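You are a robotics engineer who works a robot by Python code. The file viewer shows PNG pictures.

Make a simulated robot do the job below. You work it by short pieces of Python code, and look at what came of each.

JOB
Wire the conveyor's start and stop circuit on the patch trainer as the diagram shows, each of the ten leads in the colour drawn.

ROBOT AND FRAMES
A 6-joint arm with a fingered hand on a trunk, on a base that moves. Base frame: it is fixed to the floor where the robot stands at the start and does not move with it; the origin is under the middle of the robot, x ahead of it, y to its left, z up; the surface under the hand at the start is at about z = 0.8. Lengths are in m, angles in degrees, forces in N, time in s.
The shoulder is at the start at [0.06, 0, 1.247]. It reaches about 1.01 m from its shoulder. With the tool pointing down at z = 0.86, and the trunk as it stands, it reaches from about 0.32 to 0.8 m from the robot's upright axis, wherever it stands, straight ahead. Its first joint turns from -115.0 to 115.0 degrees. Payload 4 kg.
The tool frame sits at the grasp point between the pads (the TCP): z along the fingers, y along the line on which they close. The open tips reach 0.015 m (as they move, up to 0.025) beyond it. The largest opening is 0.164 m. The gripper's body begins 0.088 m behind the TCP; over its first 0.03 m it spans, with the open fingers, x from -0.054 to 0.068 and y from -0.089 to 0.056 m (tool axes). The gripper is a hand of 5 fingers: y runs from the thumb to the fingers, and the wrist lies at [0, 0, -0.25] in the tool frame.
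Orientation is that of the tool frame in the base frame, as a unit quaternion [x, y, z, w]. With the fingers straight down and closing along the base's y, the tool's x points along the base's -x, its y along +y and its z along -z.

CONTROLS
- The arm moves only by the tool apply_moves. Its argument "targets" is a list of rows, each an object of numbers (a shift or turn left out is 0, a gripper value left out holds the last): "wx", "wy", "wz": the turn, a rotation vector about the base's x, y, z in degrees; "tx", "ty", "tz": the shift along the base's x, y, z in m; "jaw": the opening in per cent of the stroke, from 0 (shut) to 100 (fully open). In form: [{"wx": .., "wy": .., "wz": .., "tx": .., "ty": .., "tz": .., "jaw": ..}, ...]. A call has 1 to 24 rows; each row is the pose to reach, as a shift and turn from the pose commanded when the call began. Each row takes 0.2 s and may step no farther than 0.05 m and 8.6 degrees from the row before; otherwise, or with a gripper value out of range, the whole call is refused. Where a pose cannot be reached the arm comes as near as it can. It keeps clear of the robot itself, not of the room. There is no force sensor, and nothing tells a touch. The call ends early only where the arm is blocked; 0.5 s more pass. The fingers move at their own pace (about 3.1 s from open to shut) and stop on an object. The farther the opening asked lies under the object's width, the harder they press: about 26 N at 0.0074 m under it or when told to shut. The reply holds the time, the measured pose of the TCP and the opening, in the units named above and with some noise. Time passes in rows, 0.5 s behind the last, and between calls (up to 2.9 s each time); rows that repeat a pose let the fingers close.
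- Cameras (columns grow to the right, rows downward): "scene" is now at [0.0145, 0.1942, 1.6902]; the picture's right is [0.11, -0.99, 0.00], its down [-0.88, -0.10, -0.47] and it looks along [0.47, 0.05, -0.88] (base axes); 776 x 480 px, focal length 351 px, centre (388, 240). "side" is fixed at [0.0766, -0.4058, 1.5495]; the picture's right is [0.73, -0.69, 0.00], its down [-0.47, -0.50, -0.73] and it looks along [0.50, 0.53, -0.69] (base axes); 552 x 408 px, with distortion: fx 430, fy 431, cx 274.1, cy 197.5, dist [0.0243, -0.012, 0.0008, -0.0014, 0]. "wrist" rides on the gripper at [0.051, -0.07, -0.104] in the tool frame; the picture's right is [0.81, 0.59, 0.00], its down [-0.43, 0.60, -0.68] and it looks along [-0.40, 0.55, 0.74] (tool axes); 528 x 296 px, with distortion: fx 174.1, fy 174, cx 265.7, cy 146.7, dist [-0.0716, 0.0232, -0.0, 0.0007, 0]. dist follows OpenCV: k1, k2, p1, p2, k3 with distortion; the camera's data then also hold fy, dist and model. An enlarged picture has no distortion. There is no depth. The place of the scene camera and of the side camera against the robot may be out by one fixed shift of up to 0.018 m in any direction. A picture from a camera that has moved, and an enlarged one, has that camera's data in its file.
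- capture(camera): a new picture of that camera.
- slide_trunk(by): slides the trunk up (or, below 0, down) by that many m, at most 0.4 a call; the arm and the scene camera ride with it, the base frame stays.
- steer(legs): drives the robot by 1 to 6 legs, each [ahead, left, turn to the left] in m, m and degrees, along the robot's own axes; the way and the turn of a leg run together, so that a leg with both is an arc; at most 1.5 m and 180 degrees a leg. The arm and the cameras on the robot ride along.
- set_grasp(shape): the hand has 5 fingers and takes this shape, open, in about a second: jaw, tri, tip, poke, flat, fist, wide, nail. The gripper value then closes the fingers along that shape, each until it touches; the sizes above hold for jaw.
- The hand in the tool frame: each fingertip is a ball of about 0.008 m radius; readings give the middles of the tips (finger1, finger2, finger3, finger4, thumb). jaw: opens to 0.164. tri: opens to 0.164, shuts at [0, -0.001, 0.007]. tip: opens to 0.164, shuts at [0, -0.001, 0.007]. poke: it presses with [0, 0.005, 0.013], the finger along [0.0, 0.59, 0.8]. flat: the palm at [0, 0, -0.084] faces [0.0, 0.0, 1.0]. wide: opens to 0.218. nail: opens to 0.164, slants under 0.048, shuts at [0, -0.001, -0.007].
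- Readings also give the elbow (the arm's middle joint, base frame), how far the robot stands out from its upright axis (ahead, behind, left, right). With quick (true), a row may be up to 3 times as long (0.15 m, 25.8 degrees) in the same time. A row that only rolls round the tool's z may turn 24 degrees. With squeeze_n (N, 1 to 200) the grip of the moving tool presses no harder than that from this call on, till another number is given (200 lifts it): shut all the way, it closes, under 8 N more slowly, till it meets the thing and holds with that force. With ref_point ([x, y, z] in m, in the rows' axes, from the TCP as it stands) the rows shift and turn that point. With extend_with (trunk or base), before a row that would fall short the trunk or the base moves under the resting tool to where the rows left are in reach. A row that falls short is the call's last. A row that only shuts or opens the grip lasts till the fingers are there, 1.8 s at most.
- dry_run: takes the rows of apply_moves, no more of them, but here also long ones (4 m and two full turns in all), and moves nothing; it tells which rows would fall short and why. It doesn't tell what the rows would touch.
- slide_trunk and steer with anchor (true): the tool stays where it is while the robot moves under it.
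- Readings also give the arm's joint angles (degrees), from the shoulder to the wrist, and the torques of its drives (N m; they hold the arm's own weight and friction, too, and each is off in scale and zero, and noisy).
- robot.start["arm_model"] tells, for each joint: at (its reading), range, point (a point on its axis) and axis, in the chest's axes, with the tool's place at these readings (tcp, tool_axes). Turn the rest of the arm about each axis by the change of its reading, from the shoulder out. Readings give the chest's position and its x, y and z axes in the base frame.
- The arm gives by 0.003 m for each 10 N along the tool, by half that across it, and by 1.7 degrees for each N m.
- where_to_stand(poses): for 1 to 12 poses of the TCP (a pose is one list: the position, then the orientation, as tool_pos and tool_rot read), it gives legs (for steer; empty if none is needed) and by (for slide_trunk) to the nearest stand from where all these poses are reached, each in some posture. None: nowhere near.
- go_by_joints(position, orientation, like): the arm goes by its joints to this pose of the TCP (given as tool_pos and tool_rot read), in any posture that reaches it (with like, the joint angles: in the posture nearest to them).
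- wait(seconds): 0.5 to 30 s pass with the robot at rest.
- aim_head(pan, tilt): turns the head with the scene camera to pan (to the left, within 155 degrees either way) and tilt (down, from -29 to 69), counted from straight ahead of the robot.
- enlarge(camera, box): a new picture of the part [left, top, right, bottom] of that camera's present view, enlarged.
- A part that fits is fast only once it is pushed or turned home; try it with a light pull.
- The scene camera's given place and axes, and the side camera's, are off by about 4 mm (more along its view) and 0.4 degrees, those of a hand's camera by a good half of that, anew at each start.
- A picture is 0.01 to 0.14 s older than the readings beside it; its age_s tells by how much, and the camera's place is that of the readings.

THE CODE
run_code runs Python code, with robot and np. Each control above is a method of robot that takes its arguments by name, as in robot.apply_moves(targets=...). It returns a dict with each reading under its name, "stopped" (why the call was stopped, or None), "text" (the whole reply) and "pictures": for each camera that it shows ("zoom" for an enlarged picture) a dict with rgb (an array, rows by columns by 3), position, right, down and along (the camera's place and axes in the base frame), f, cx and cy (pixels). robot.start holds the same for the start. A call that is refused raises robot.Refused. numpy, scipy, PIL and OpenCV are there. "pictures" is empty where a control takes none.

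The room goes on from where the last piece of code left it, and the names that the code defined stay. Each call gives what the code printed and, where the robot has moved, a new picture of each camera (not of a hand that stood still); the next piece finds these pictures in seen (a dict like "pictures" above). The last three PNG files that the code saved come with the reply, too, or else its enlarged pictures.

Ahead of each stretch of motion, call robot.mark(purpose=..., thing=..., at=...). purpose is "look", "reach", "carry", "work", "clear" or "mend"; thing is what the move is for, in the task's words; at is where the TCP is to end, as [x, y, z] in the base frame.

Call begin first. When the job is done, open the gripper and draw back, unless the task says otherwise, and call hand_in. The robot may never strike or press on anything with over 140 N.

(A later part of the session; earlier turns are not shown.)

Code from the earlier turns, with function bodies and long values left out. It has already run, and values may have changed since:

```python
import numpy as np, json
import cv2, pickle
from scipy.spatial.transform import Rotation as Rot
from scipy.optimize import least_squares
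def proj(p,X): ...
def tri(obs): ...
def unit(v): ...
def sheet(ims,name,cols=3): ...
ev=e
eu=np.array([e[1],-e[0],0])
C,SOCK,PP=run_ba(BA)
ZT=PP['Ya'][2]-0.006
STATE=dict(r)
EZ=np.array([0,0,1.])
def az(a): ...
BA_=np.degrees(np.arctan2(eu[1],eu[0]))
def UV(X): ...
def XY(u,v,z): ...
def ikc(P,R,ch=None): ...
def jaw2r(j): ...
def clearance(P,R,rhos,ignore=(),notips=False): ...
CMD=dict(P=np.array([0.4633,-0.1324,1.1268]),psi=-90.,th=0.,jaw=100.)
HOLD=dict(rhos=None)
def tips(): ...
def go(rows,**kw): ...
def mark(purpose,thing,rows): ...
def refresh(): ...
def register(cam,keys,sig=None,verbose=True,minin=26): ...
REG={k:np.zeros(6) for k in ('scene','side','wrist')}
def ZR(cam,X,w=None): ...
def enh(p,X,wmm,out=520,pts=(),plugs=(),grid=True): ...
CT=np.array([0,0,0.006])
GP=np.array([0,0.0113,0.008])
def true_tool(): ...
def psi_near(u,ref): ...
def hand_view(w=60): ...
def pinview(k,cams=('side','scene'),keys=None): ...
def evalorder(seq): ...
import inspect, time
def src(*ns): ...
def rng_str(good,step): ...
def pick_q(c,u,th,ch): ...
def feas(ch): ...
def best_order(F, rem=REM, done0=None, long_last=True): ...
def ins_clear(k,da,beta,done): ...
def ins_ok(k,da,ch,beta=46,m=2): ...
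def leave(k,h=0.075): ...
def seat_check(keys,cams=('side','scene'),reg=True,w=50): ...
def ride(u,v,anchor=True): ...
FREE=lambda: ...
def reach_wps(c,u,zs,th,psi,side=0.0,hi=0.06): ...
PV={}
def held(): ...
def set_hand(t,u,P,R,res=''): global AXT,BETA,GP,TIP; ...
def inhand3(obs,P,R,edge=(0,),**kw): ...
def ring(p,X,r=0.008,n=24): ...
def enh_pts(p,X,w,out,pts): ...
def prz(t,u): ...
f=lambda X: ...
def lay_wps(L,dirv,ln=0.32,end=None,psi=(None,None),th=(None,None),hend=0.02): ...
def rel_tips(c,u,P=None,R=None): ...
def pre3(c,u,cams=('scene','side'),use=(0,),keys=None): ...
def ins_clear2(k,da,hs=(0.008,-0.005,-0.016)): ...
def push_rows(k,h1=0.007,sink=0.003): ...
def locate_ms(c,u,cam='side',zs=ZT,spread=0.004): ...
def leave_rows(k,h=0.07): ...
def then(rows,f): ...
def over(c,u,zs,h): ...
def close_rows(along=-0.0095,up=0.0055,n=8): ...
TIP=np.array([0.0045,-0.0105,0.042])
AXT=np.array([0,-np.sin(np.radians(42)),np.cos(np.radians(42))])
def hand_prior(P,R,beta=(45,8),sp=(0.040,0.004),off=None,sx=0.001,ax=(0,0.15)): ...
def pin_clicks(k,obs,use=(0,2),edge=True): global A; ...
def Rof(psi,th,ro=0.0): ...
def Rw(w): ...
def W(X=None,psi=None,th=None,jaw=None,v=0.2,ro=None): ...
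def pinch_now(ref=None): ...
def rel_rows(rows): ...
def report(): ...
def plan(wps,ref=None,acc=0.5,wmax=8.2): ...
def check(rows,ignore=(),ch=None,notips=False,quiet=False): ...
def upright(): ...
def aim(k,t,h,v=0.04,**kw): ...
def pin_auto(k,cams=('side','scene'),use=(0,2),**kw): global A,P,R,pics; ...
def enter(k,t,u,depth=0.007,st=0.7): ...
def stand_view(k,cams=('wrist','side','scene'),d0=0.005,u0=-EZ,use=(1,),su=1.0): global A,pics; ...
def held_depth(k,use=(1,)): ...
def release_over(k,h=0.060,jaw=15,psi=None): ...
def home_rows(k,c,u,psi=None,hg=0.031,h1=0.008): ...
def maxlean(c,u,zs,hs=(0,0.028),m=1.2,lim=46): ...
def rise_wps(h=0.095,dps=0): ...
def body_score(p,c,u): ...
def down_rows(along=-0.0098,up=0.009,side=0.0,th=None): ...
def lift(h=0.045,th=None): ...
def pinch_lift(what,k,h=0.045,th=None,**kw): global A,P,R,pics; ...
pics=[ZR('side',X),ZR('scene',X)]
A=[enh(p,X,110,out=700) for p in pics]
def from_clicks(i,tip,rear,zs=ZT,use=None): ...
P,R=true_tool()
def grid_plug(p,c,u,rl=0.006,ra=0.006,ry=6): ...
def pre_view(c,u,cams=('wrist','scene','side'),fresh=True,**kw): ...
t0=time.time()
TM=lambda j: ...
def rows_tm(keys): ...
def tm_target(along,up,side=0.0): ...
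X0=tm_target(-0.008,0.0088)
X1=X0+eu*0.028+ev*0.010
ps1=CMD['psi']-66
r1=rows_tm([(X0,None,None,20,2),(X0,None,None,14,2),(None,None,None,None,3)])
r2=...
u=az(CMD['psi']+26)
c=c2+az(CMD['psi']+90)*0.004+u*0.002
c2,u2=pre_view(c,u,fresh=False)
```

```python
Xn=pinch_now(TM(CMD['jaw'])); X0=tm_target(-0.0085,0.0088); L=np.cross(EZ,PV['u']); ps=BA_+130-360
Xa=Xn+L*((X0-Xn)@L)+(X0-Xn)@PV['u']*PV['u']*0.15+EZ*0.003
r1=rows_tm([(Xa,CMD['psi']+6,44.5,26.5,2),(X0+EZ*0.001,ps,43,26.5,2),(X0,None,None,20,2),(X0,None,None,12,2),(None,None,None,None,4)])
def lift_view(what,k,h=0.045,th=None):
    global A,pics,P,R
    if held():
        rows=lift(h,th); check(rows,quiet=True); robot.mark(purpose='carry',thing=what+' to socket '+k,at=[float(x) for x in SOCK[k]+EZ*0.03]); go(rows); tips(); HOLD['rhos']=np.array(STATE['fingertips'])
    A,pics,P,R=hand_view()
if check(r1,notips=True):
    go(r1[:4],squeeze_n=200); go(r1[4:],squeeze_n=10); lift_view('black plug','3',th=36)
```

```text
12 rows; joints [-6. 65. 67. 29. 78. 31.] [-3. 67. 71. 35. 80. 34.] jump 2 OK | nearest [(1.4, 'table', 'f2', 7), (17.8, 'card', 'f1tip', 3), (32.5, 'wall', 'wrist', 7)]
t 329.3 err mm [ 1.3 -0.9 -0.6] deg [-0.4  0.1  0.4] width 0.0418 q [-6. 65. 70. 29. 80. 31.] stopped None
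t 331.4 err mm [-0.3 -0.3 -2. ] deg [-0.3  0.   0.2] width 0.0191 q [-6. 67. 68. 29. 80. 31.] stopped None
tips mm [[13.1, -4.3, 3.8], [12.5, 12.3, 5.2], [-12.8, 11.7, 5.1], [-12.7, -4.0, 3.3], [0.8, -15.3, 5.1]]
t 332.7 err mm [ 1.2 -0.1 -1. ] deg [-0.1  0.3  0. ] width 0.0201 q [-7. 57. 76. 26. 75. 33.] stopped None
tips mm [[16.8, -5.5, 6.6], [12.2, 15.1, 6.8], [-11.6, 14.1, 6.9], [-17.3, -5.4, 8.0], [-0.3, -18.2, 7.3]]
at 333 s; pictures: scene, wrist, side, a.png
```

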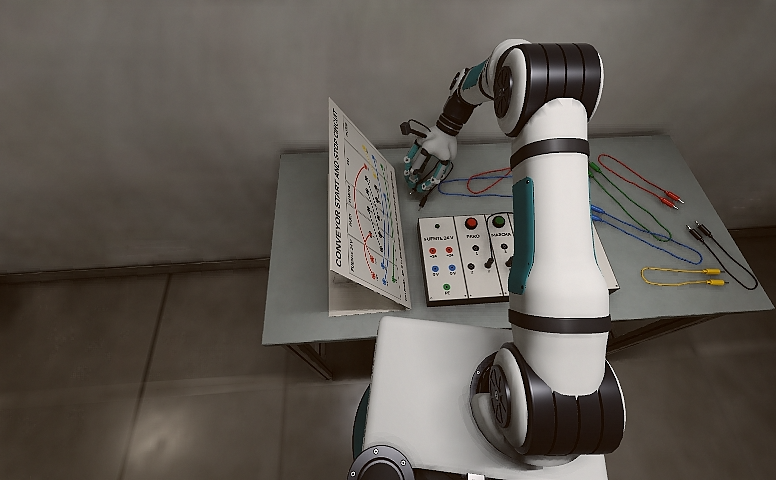

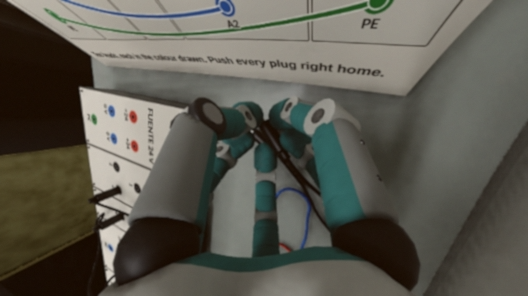

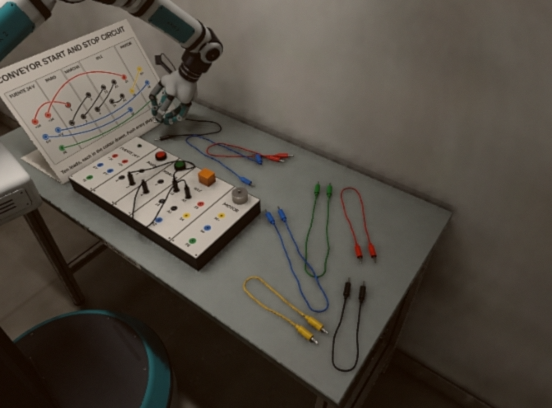

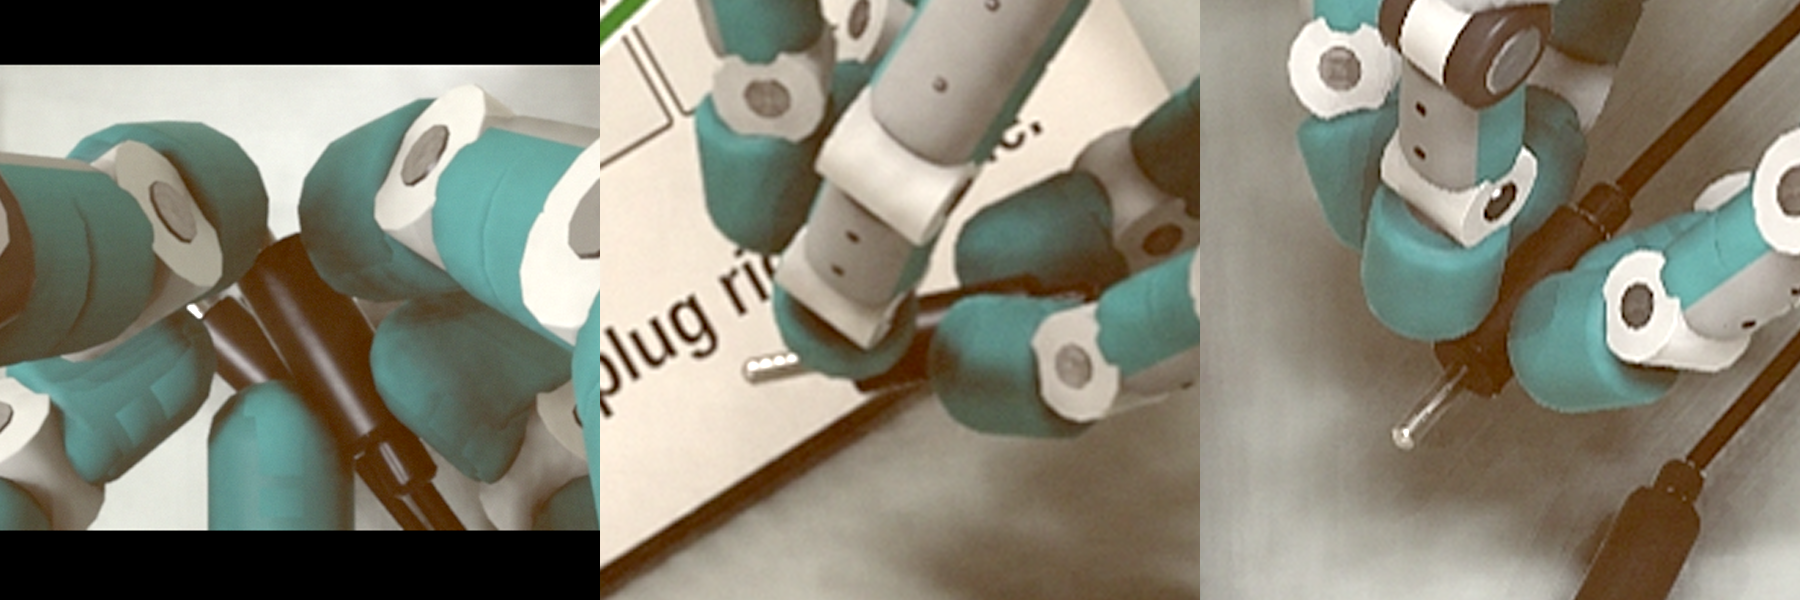

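```python
for cam in ('side','scene'): register(cam,FREE(),verbose=False)
t,u=inhand3([(0,(408,484),0.053),(0,(378,437),0.045),(1,(143,373),0.0),(2,(202,441),0.0),(2,(418,193),0.053)],P,R,edge=(),beta=(47,10),sp=(0.040,0.006),ax=(-0.2,0.2),sx=0.002)
c=t-u*0.0305
sheet([enh(p,c,70,out=500,plugs=[(c,u)])[0] for p in pics],'a.png')
for x in np.array(STATE['fingertips']): s=(TIP-x)@AXT; print(round(s*1e3,1),round(np.linalg.norm(TIP-AXT*s-x)*1e3,1))
```

```text
tip [ -3.9 -11.1  36.3] axis [-0.095 -0.694  0.713] beta 44.2 pinch from tip 39.3 off axis 2.2 thumb behind tip 16.1 [-0.07 -0.36 -0.08 -0.98  0.52 -0.28  0.28  0.04  0.7  -0.13  0.04 -0.08  0.11 -0.02 -0.06]
27.1 24.7
40.8 12.4
37.8 11.6
22.9 22.2
16.1 25.4
at 333 s; pictures: a.png
```

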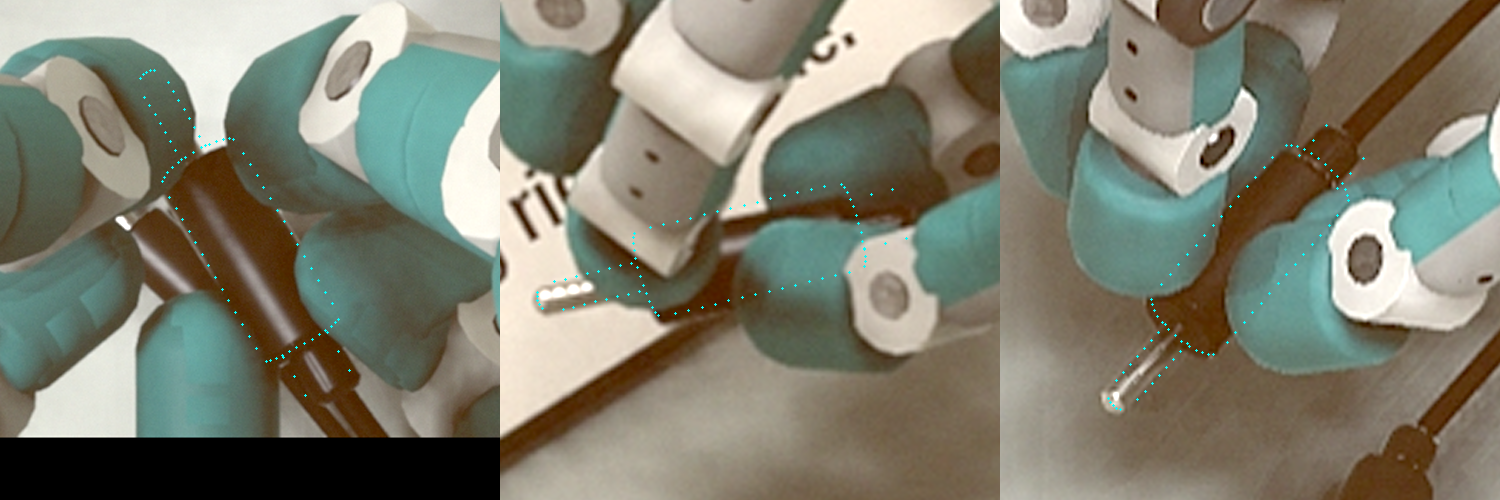

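```python
REAR=TIP-AXT*0.052; X=pinch_now(REAR)
rows=plan([W(X+EZ*0.02+eu*0.003,th=30,jaw=5,v=0.03),W(X+EZ*0.05+eu*0.012,th=18,v=0.05)],ref=REAR)
if check(rows): go(rows); tips(); HOLD['rhos']=np.array(STATE['fingertips']); A,pics,P,R=hand_view()
```

```text
7 rows; joints [-12.  44.  78.  16.  61.  34.] [-7. 56. 88. 26. 73. 42.] jump 3 OK | nearest [(48.6, 'card', 'f1tip', 0), (50.1, 'table', 'f2tip', 0), (52.3, 'wall', 'wrist', 0)]
t 334.6 err mm [ 0.4 -1.6 -0.2] deg [-0.2 -0.  -0.2] width 0.0163 q [-12.  44.  88.  16.  61.  43.] stopped None
tips mm [[7.6, -2.3, 1.6], [12.3, 8.5, 4.9], [-11.9, 8.7, 4.9], [-8.3, -1.9, 3.3], [-0.1, -10.8, 3.8]]
at 335 s; pictures: scene, wrist, side, a.png
```

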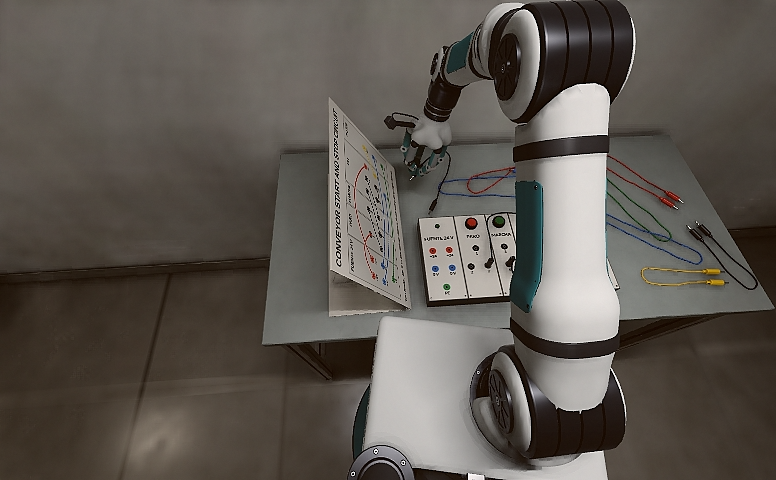

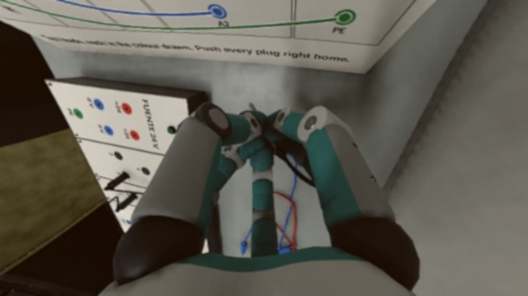

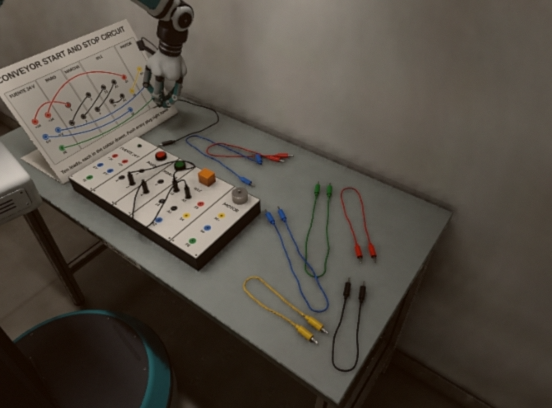

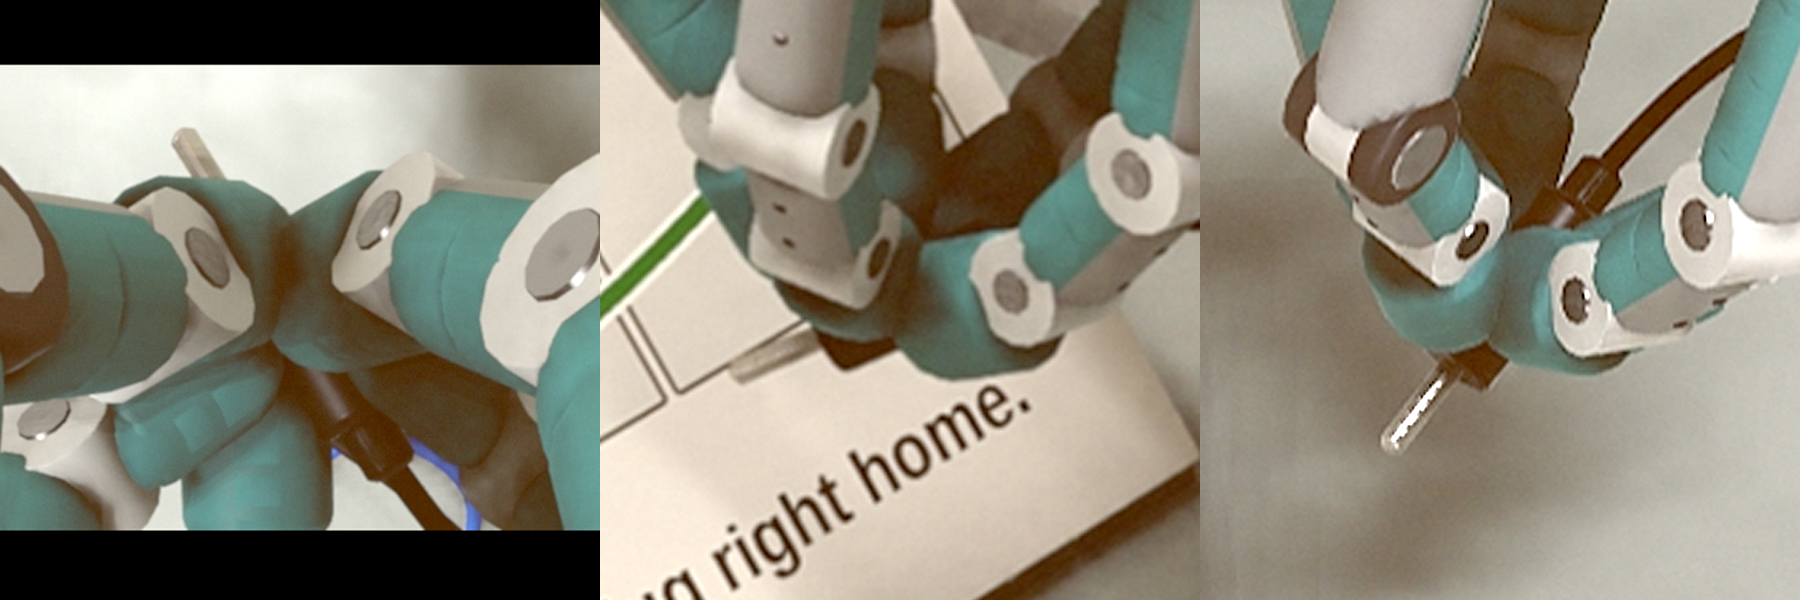

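```python
for cam in ('side','scene'): register(cam,FREE(),verbose=False)
t,u=inhand3([(0,(181,129),0.0),(0,(392,468),0.053),(1,(132,375),0.0),(2,(186,445),0.0),(2,(407,172),0.053)],P,R,edge=(),beta=(47,10),sp=(0.040,0.006),ax=(-0.2,0.2),sx=0.002)
c=t-u*0.0305
sheet([enh(p,c,70,out=500,plugs=[(c,u)])[0] for p in pics],'a.png')
for x in np.array(STATE['fingertips']): s=(TIP-x)@AXT; print(round(s*1e3,1),round(np.linalg.norm(TIP-AXT*s-x)*1e3,1))
k='3'; S_=SOCK[k]; o=upright(); print(o)
def ins_table(k,das,hs=(0.004,-0.0095)):
    o=upright()
    for da in das:
        R_=Rof(BA_+180+da,o['th'],o['ro']); cl=clearance(SOCK[k]+EZ*hs[1]-R_@TIP,R_,HOLD['rhos'],ignore=('table',))[:3]
        R2=Rof(BA_+180+da,0); cl2=clearance(SOCK[k]+EZ*0.03-R2@CT,R2,[0.0205]*5,ignore=('table','board'))[0]; cl3=clearance(SOCK[k]+EZ*0.019-R2@CT,R2,[0.0125]*5,ignore=('table','board'))[0]
        qs=[ikc(SOCK[k]-Rof(BA_+180+da,o['th']*f,o['ro']*f)@TIP+EZ*(1-f)*0.02,Rof(BA_+180+da,o['th']*f,o['ro']*f)) for f in (1,0.66,0.33,0)]
        print(da,[(float(a),b,c_) for a,b,c_ in cl],float(min(cl2,cl3)[0]),[None if q is None else np.round(q[3:]).astype(int).tolist() for q in qs])
ins_table(k,range(-130,-85,10))
```

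```text
tip [ -3.2 -19.2  31.9] axis [-0.075 -0.779  0.623] beta 51.3 pinch from tip 38.7 off axis 3.7 thumb behind tip 24.3 [ 0.41 -0.02 -0.21 -0.37 -0.02 -0.54  0.47  0.44  0.05 -0.07  0.05  0.04  0.12 -0.04  0.09]
32.8 15.5
39.5 13.1
37.9 12.2
30.9 13.7
24.3 16.7
{'th': np.float64(-51.33226712353172), 'ro': -4.324024422054973}
-130 [(-7.8, 'PARO', 'f5'), (-2.0, 'board', 'f5'), (10.7, 'MARCHA', 'f1')] 4.4 [[111, -38, 70, 166], [122, -35, 53, 158], [130, -25, 38, 142], [135, 0, 28, 108]]
-120 [(-2.0, 'board', 'f5'), (-1.7, 'PARO', 'f5'), (13.1, 'MARCHA', 'f1')] 8.7 [[117, -45, 65, 166], [126, -41, 49, 156], [132, -29, 35, 136], [134, 0, 28, 98]]
-110 [(-2.0, 'board', 'f5'), (7.5, 'plug 2R', 'f4'), (11.0, 'PARO', 'f5')] 11.5 [[122, -52, 61, 167], [130, -48, 46, 155], [133, -33, 32, 130], [134, 0, 28, 88]]
-100 [(-3.4, 'plug 2R', 'f4'), (-2.0, 'board', 'f5'), (16.3, 'lamp', 'cam')] 10.7 [[128, -61, 58, 169], [134, -56, 42, 154], [135, -36, 29, 124], [133, 0, 28, 78]]
-90 [(-14.3, 'plug 2R', 'f4'), (-2.0, 'board', 'f5'), (14.3, 'lamp', 'cam')] 5.9 [[134, -71, 54, 173], [138, -66, 38, 155], [137, -40, 26, 118], [133, 0, 29, 69]]
at 341 s; pictures: a.png
```

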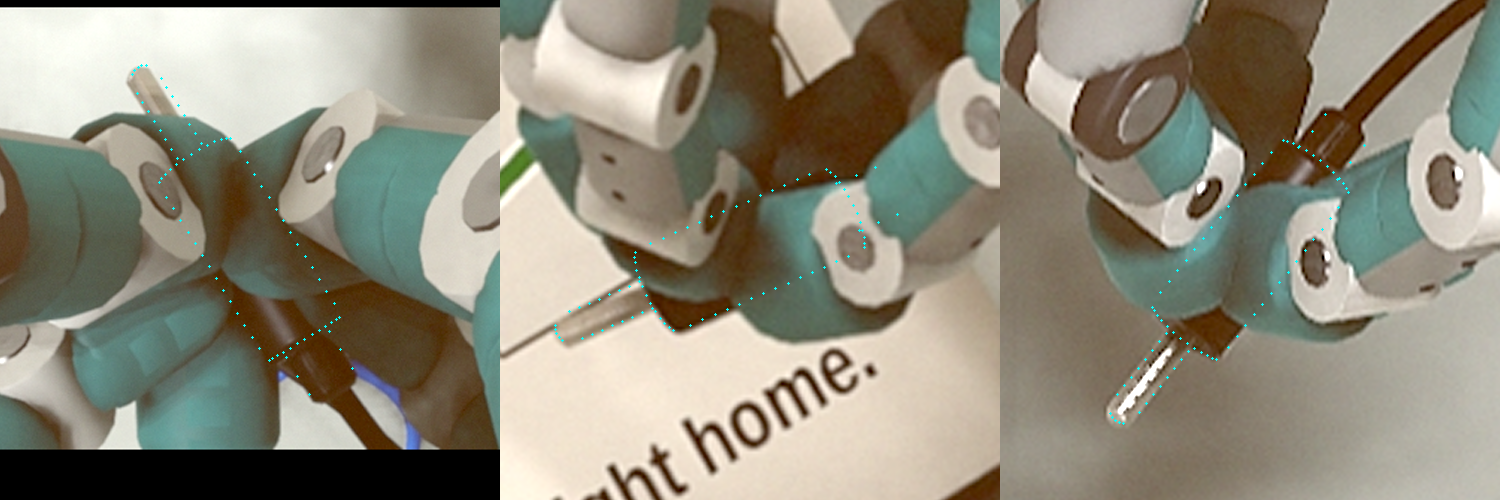

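```python
REAR=TIP-AXT*0.052; o=upright(); ps=BA_+180-110-360; S_=SOCK[k]
dv=-az(BA_+22); L_=S_*[1,1,0]+EZ*ZT-dv*0.326; print(np.round(UV(L_),3))
pt=lambda d,h:L_+dv*d+EZ*h
endR=S_+EZ*(0.015+0.052)
wps=[W(XY(0.73,0.445,ZT+0.25),psi=-228,th=-15,v=0.18),W(pt(0.0,0.365),psi=-235,th=-34,v=0.1),W(pt(0.025,0.366),v=0.06),W(pt(0.095,0.325),psi=-245,th=-38,v=0.12),W(pt(0.18,0.268),psi=-258,th=-42,v=0.15),W(pt(0.275,0.18),psi=-274,th=-47,ro=o['ro']*0.6,v=0.15),W(endR,psi=ps,th=o['th'],ro=o['ro'],v=0.09)]
rows=plan(wps,ref=REAR,acc=0.25)
if check(rows):
    mark('carry','black plug to socket 3',rows); go(rows); tips(); A,pics,P,R,t,u=pinview(k,keys=FREE())
```

```text
[0.777 0.413 0.797]
32 rows; joints [-25.  21.  79. -51.  54.  44.] [-13.  42. 123.  14.  69. 166.] jump 9 OK | nearest [(18.2, 'plug 2R', 'f4', 31), (20.2, 'PARO', 'f5', 31), (22.5, 'board', 'f5', 31)]
t 348.0 err mm [ 1.1 -1.2 -0.4] deg [-0.2  0.1  0.1] width 0.0163 q [-22.  37. 123. -51.  63. 166.] stopped None
tips mm [[7.9, -1.6, 1.8], [12.3, 8.5, 4.9], [-11.9, 8.7, 4.9], [-8.3, -1.9, 3.3], [-0.1, -10.8, 3.8]]
wrist 1(-3.8,-1.0|8.4,48) 3(-3.2,-3.5|8.3,40)
 -> [-0.1  -2.29  0.64 -0.05  0.06 -0.09] rms 0.2
true-cmd [ 0.5 -0.5  0.2] tip-socket [ 0.49 -0.7  15.29] axis [-0.0004 -0.0055 -1.    ]
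at 353 s; pictures: scene, wrist, side, a.png
```

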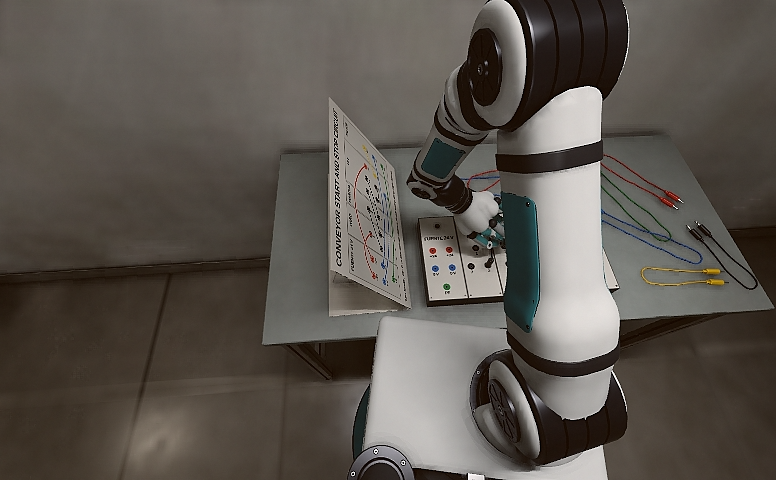

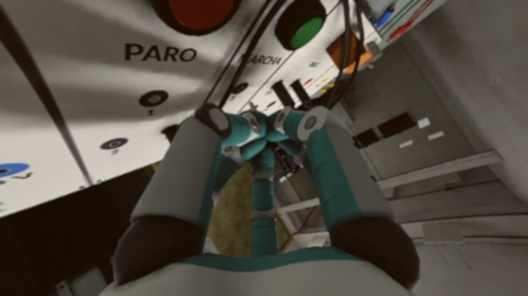

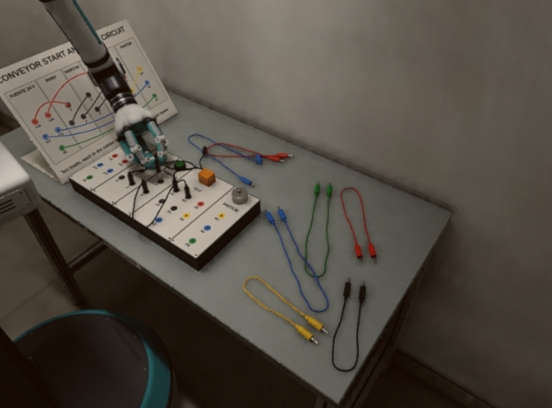

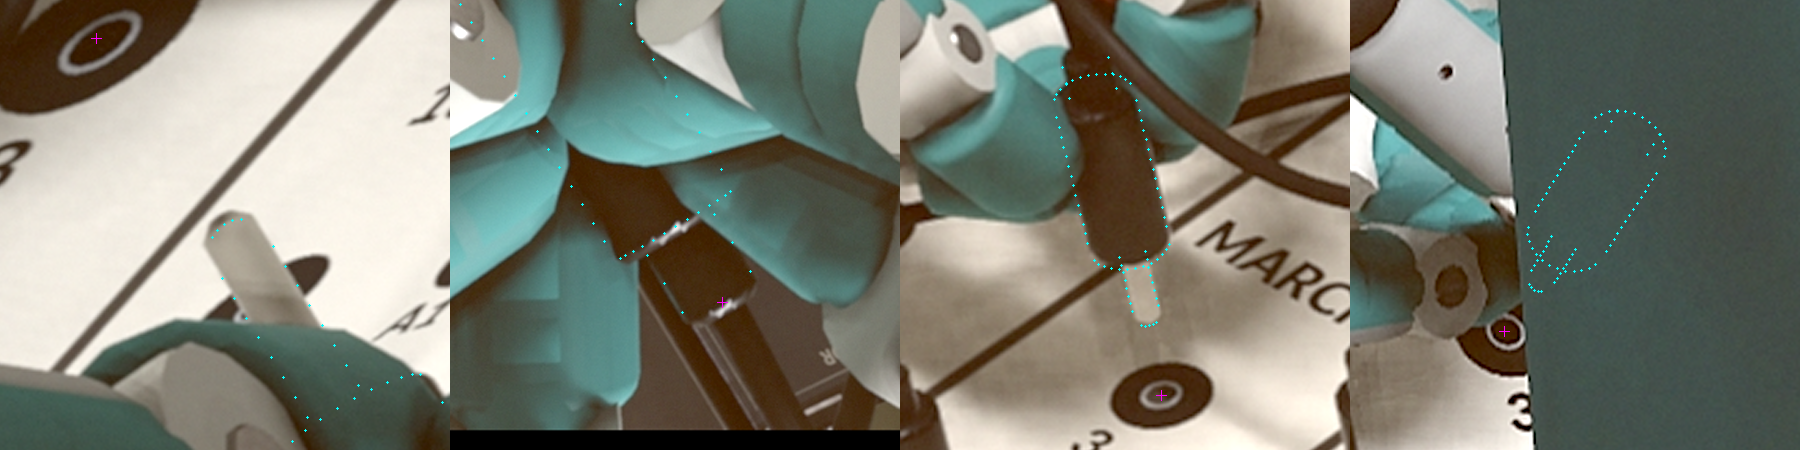

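```python
t,u=pin_clicks(k,[(0,(221,214),0.0),(1,(272,303),0.053),(2,(247,323),0.0)],use=(0,1,2))
rows=aim(k,t,0.004,**upright())
if check(rows): go(rows); t,u=pin_auto(k,cams=('side',),use=(0,1,2))
```

```text
tip [ -3.1 -19.9  31.5] axis [-0.083 -0.766  0.638] beta 50.2 pinch from tip 39.0 off axis 2.3 thumb behind tip 24.9 [-0.08  0.34 -0.17 -0.28  0.23 -0.16  0.   -0.03 -0.11 -0.05 -0.02]
tip-socket [ 0.74 -0.08 14.99] [-0.012 -0.024 -1.   ]
tip [ -2.7 -20.2  31. ] axis [-0.076 -0.78   0.622] beta 51.4 pinch from tip 38.9 off axis 2.5 thumb behind tip 24.4 ([24, 23, 59], 0.095)
tip-socket [ 1.14  0.48 15.08] axis [-0.001 -0.004 -1.   ]
2 rows; joints [-22.  39. 122. -52.  62. 167.] [-22.  39. 122. -52.  62. 167.] jump 2 OK | nearest [(10.7, 'plug 2R', 'f4', 1), (11.3, 'board', 'f5', 1), (15.5, 'PARO', 'f5', 1)]
t 355.6 err mm [ 1.1 -0.2 -0.5] deg [-0.1  0.2  0.2] width 0.0163 q [-22.  39. 123. -52.  62. 167.] stopped None
wrist 1(-3.5,-1.0|8.4,48)
 -> [ 0.3  -1.63 -0.09 -0.1  -0.02 -0.07] rms 0.05
true-cmd [ 1.7 -0.2  1. ] tip-socket [1.17 0.34 4.76] axis [-0.0025 -0.004  -1.    ]
tip [ -3.7 -19.8  32. ] axis [-0.087 -0.763  0.64 ] beta 50.0 pinch from tip 39.4 off axis 2.5 thumb behind tip 25.2 ([22, 23, 60], 0.132)
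tip-socket [ 0.12 -0.5   4.37] axis [-0.017 -0.026 -1.   ]
at 359 s; pictures: scene, wrist, side, a.png
```

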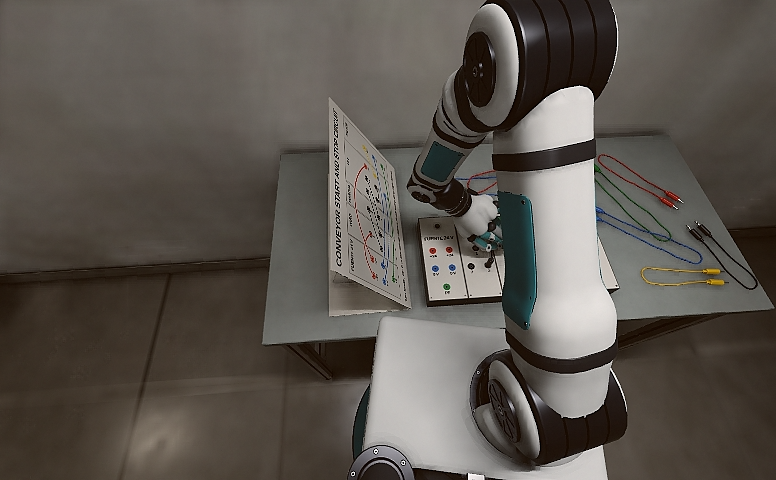

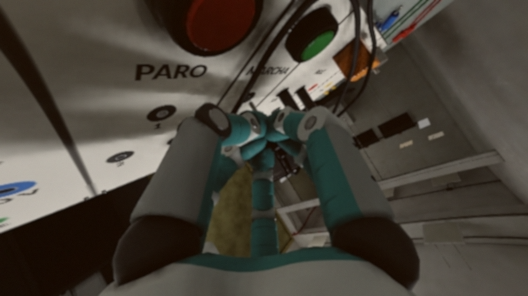

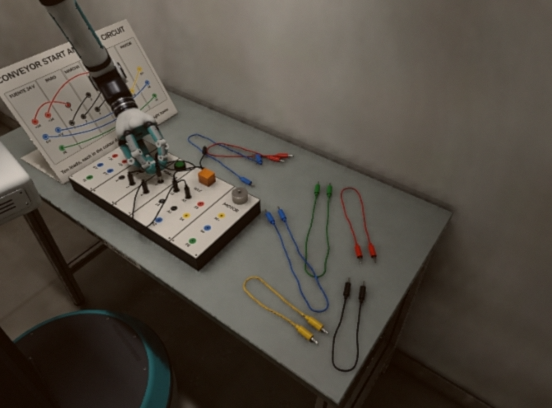

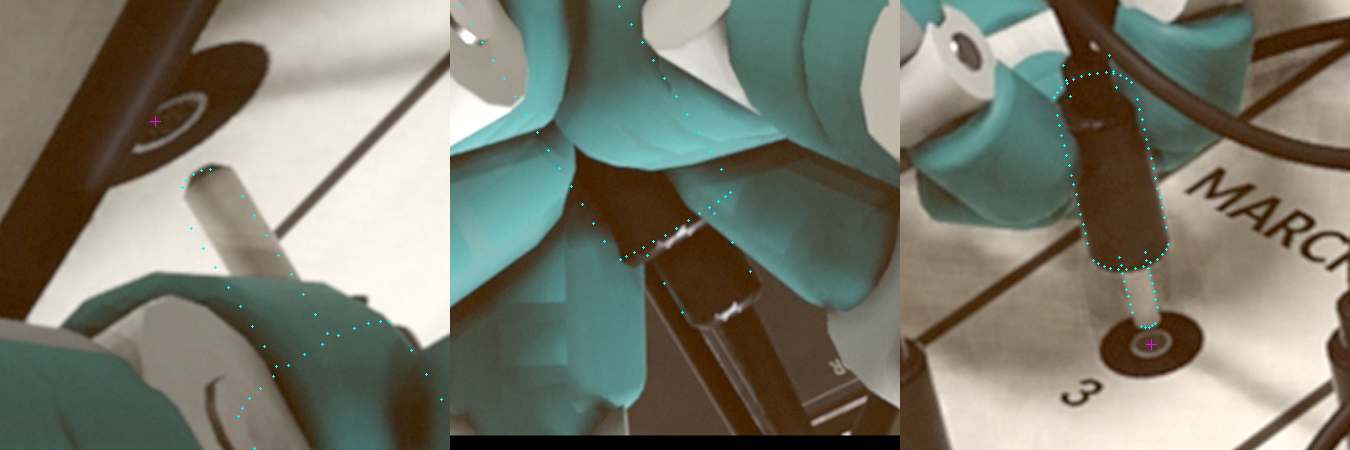

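```python
def rel_tip(k,obs):
    S_=SOCK[k]
    def f(d):
        r=[]
        for i,sx,tx in obs:
            p=pics[i]; m=A[i][1](tx)-A[i][1](sx); r.append((proj(p,S_+d*1e-3)[0]-proj(p,S_)[0]-m)*((S_-p['position'])@p['along'])/p['f']*1e3)
        return np.concatenate(r)
    s=least_squares(f,np.zeros(3)); print('tip-socket',np.round(s.x,2),np.round(s.fun,2)); return S_+s.x*1e-3
A=[enh(pics[0],S_+EZ*0.003,20,out=700),None,enh(pics[2],S_+EZ*0.003,20,out=700)]; sheet([A[0][0],A[2][0]],'a.png')
```

```text
at 359 s; pictures: a.png
```

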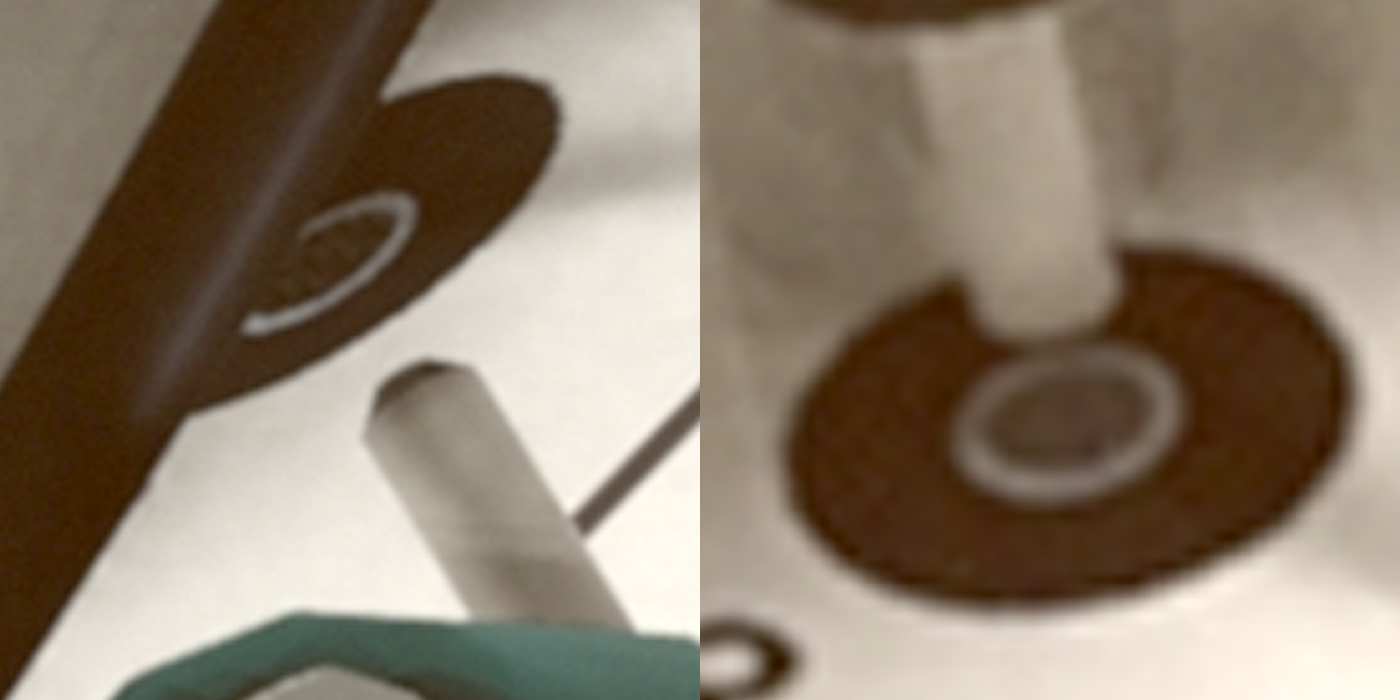

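```python
t2=rel_tip(k,[(0,(327,264),(406,382)),(2,(369,423),(351,333))]); print(np.round((t-S_)*1e3,2))
tt=(t+t2)/2
rows=enter(k,tt,-EZ,depth=0.0068)
if check(rows) and np.linalg.norm(t-t2)<0.002:
    mark('work','black plug into socket 3',rows); go(rows); tips(); c,u=stand_view(k,cams=('wrist','side')); c,u=held_depth(k)
```

```text
tip-socket [-0.18 -0.63  3.92] [ 0.   -0.   -0.01  0.  ]
[ 0.12 -0.5   4.37]
4 rows; joints [-22.  40. 122. -52.  61. 167.] [-22.  41. 122. -52.  61. 168.] jump 1 OK | nearest [(0.3, 'board', 'f5', 3), (7.5, 'plug 2R', 'f4', 3), (12.6, 'PARO', 'f5', 3)]
t 360.6 err mm [-0.1  0.4  0.4] deg [-0.1  0.1  0.1] width 0.0163 q [-22.  40. 122. -52.  61. 168.] stopped None
tips mm [[7.9, -1.6, 1.8], [12.3, 8.5, 4.9], [-10.6, 8.9, 5.0], [-8.3, -1.9, 3.3], [-0.1, -10.8, 3.8]]
depth 1.9 axis [ 0.054  0.125 -0.991] [57] 0.092
depth by hand 5.7 fit 6.4 axis [-0.013 -0.02  -1.   ] [56] 0.153 tip xy [0.3 0.3]
at 361 s; pictures: scene, wrist, side, a.png
```

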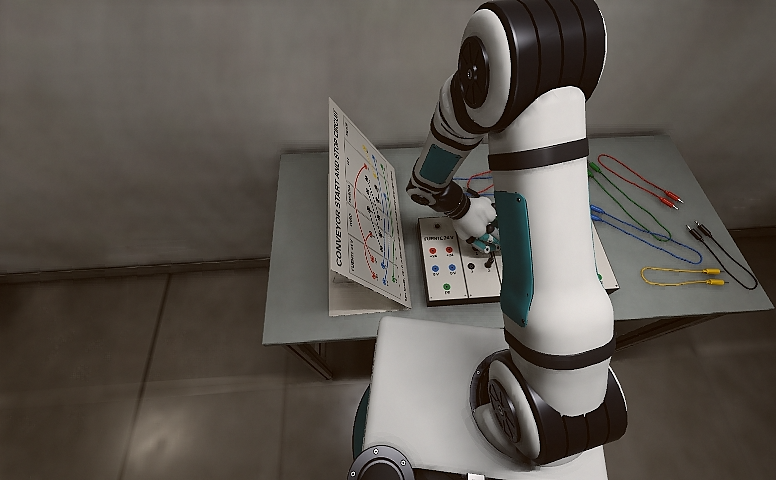

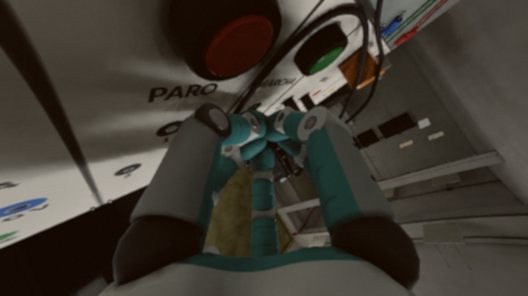

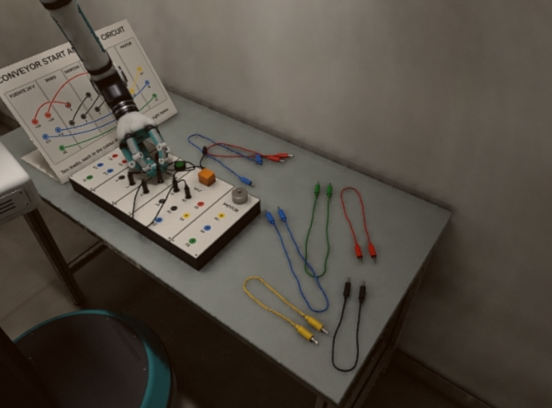

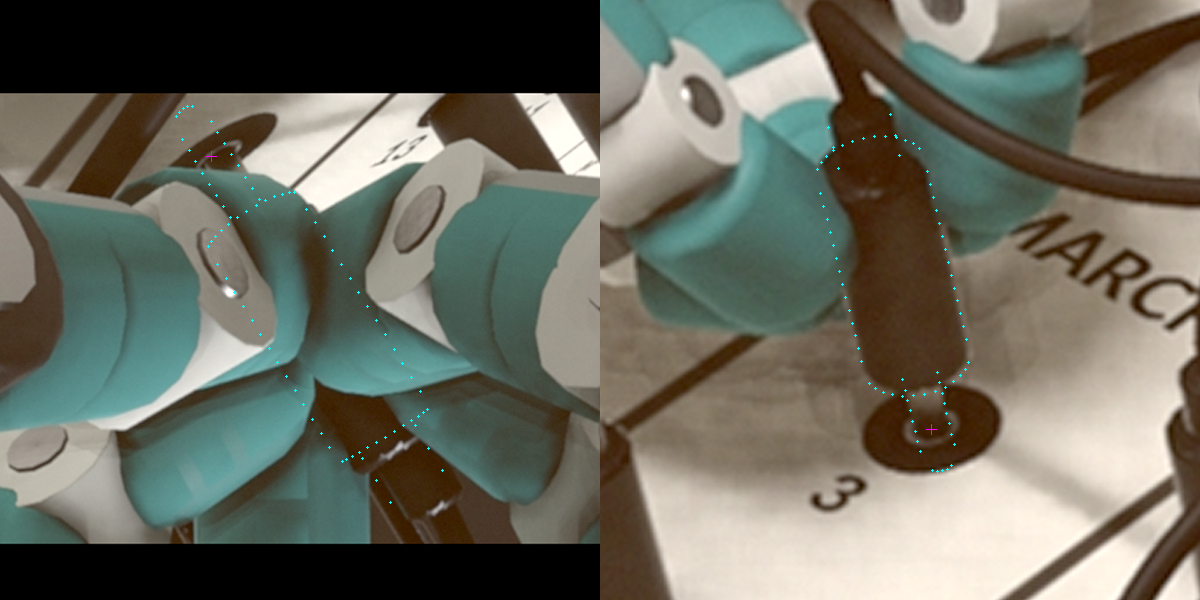

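```python
def pivot_push(k,th1=-6,down=0.012):
    g0=pinch_now(GP); th0=CMD['th']; ro0=CMD['ro']
    return plan([W(g0-EZ*0.0008,th=th0*0.72,ro=ro0*0.7,v=0.02),W(g0-EZ*0.002,th=th0*0.35,ro=ro0*0.3,v=0.02),W(g0-EZ*0.004,th=th1,ro=0,v=0.02),W(g0-EZ*down,v=0.018)],ref=GP,wmax=6.5)
rows=pivot_push(k)
if check(rows): go(rows); tips(); c,u=stand_view(k,d0=0.009,use=(0,1),su=3)
```

```text
10 rows; joints [-20.  22. 124. -51.  25. 110.] [  2.  37. 133. -14.  55. 165.] jump 13 OK | nearest [(7.4, 'board', 'f5', 0), (8.0, 'plug 2R', 'f4', 0), (9.5, 'plug 4', 'f3', 9)]
t 363.1 err mm [2.2 1.  0.7] deg [ 0.2  0.  -0.2] width 0.0077 q [  2.  22. 133. -13.  26. 110.] stopped None
tips mm [[12.0, -4.9, 6.5], [9.0, 8.8, 6.8], [-9.7, 7.6, 7.4], [-12.2, -4.9, 7.3], [-0.7, -14.0, 6.6]]
depth 9.0 axis [ 0.028  0.124 -0.992] [35, 52] 0.094
at 363 s; pictures: scene, wrist, side, a.png
```

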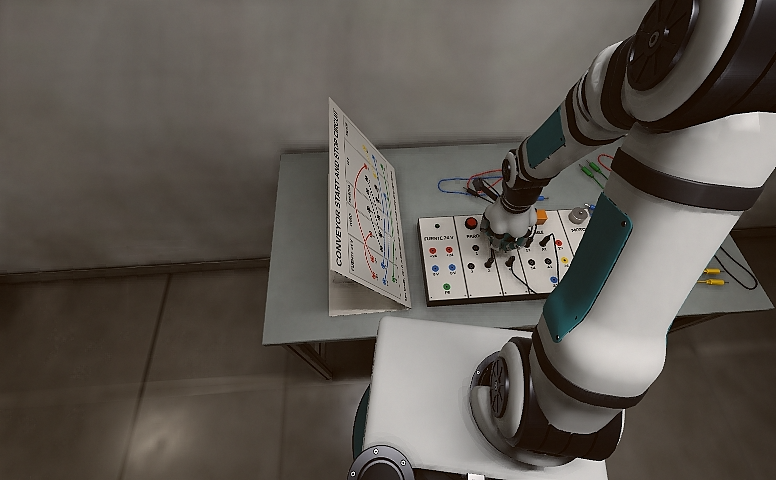

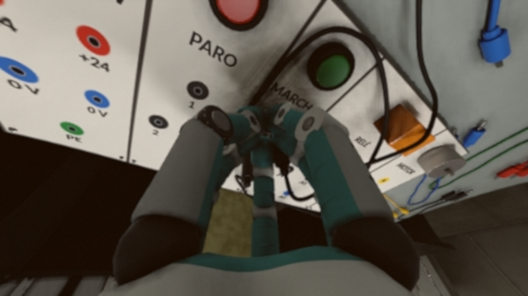

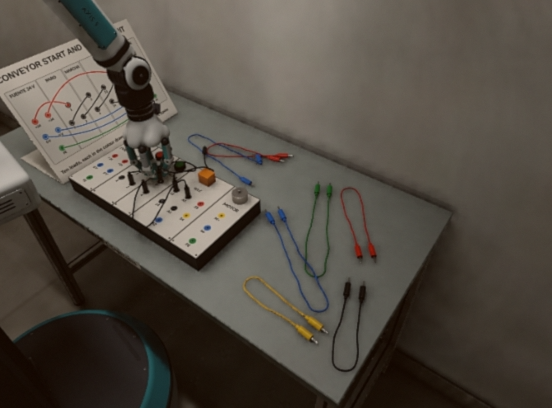

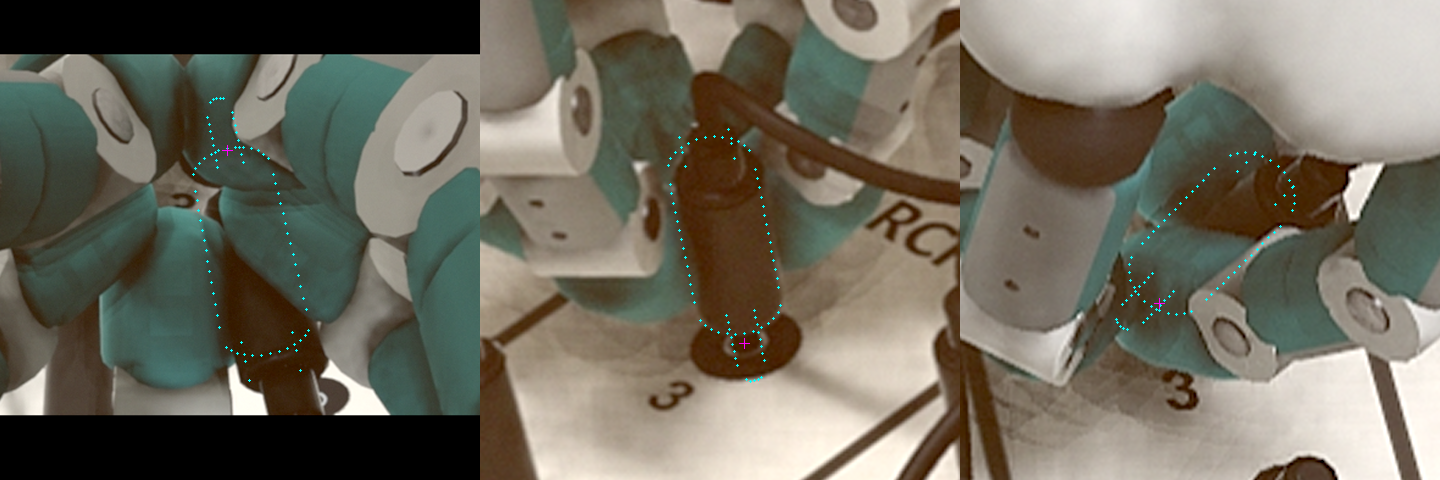

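```python
X=S_+EZ*0.022-ev*0.005
A=[enh(p,X,60,out=640) for p in pics]; sheet([a[0] for a in A],'a.png')
```

```text
at 363 s; pictures: a.png
```

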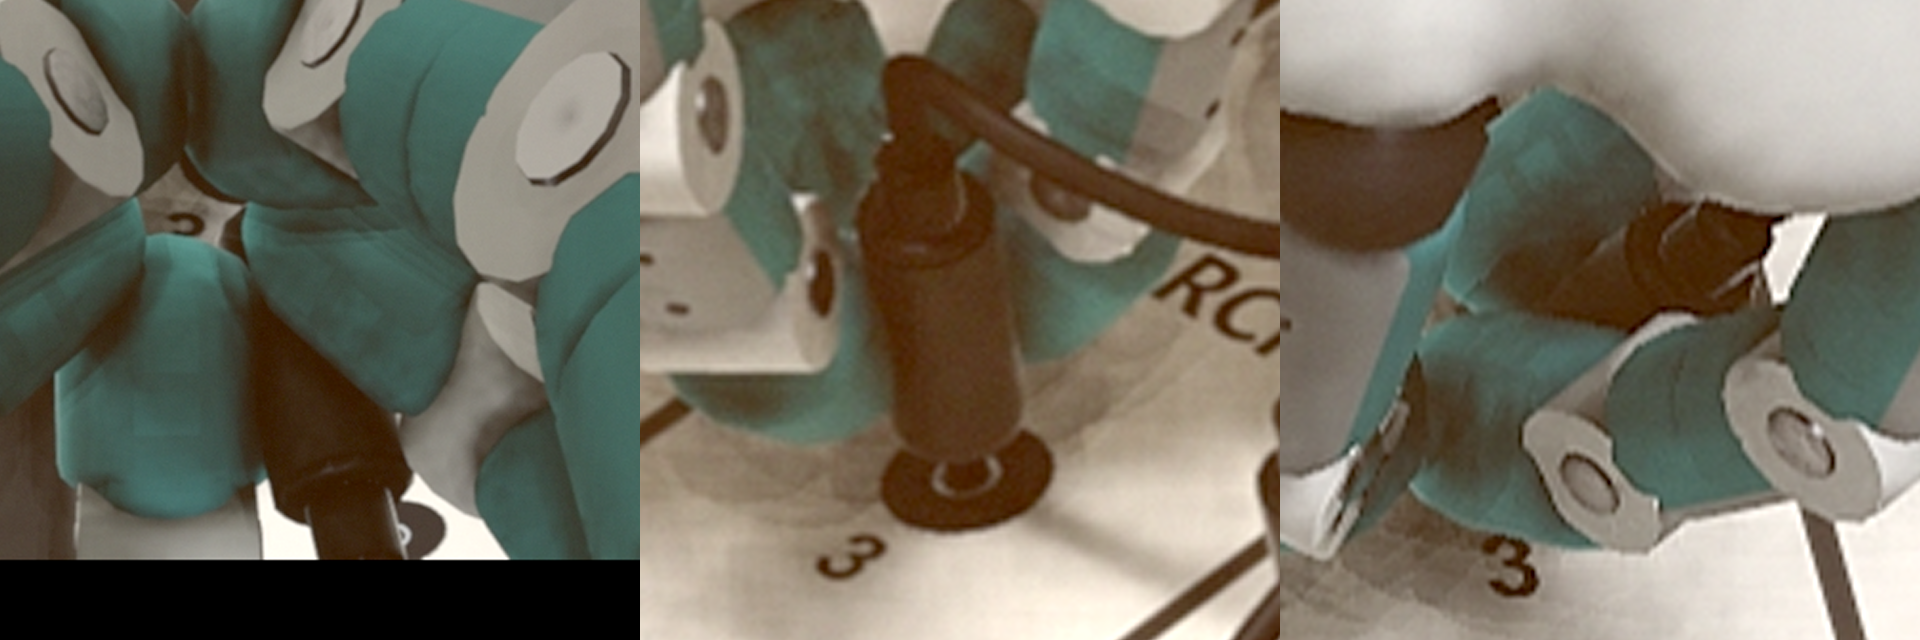

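```python
X,res=tri([(pics[0],A[0][1]((340,488))),(pics[1],A[1][1]((286,220))),(pics[2],A[2][1]((408,258)))]); d=X-(S_-EZ*0.002)
print(np.round(UV(X-S_)*1e3,1),np.round(np.array(res)*1e3,1),'lean',round(np.degrees(np.arccos(d[2]/np.linalg.norm(d))),1),'depth',round((0.045-np.linalg.norm(d)+0.002)*1e3,1))
u=-unit(d); c=X+u*0.0145
P,R=true_tool(); T=P+np.array(STATE['fingertips'])@R.T
for x in T: s=(X+u*0.045-x)@u; print(np.round(UV(x-S_)*1e3,1),round(s*1e3,1),round(np.linalg.norm(np.cross(x-X,u))*1e3,1))
sheet([enh(p,S_+EZ*0.022,70,out=520,plugs=[(c,u)])[0] for p in pics],'a.png')
```

```text
[-3.  -7.7 38.2] [0.5 0.6 0.6] lean 11.6 depth 5.9
[17.7 12.5 20.4] 22.2 25.3
[10.2  0.8 21.5] 26.1 12.9
[-7.   8.3 20.8] 25.2 13.5
[-5.  20.8 19.5] 21.5 24.8
[ 9.  25.4 19.3] 19.4 30.7
at 363 s; pictures: a.png
```

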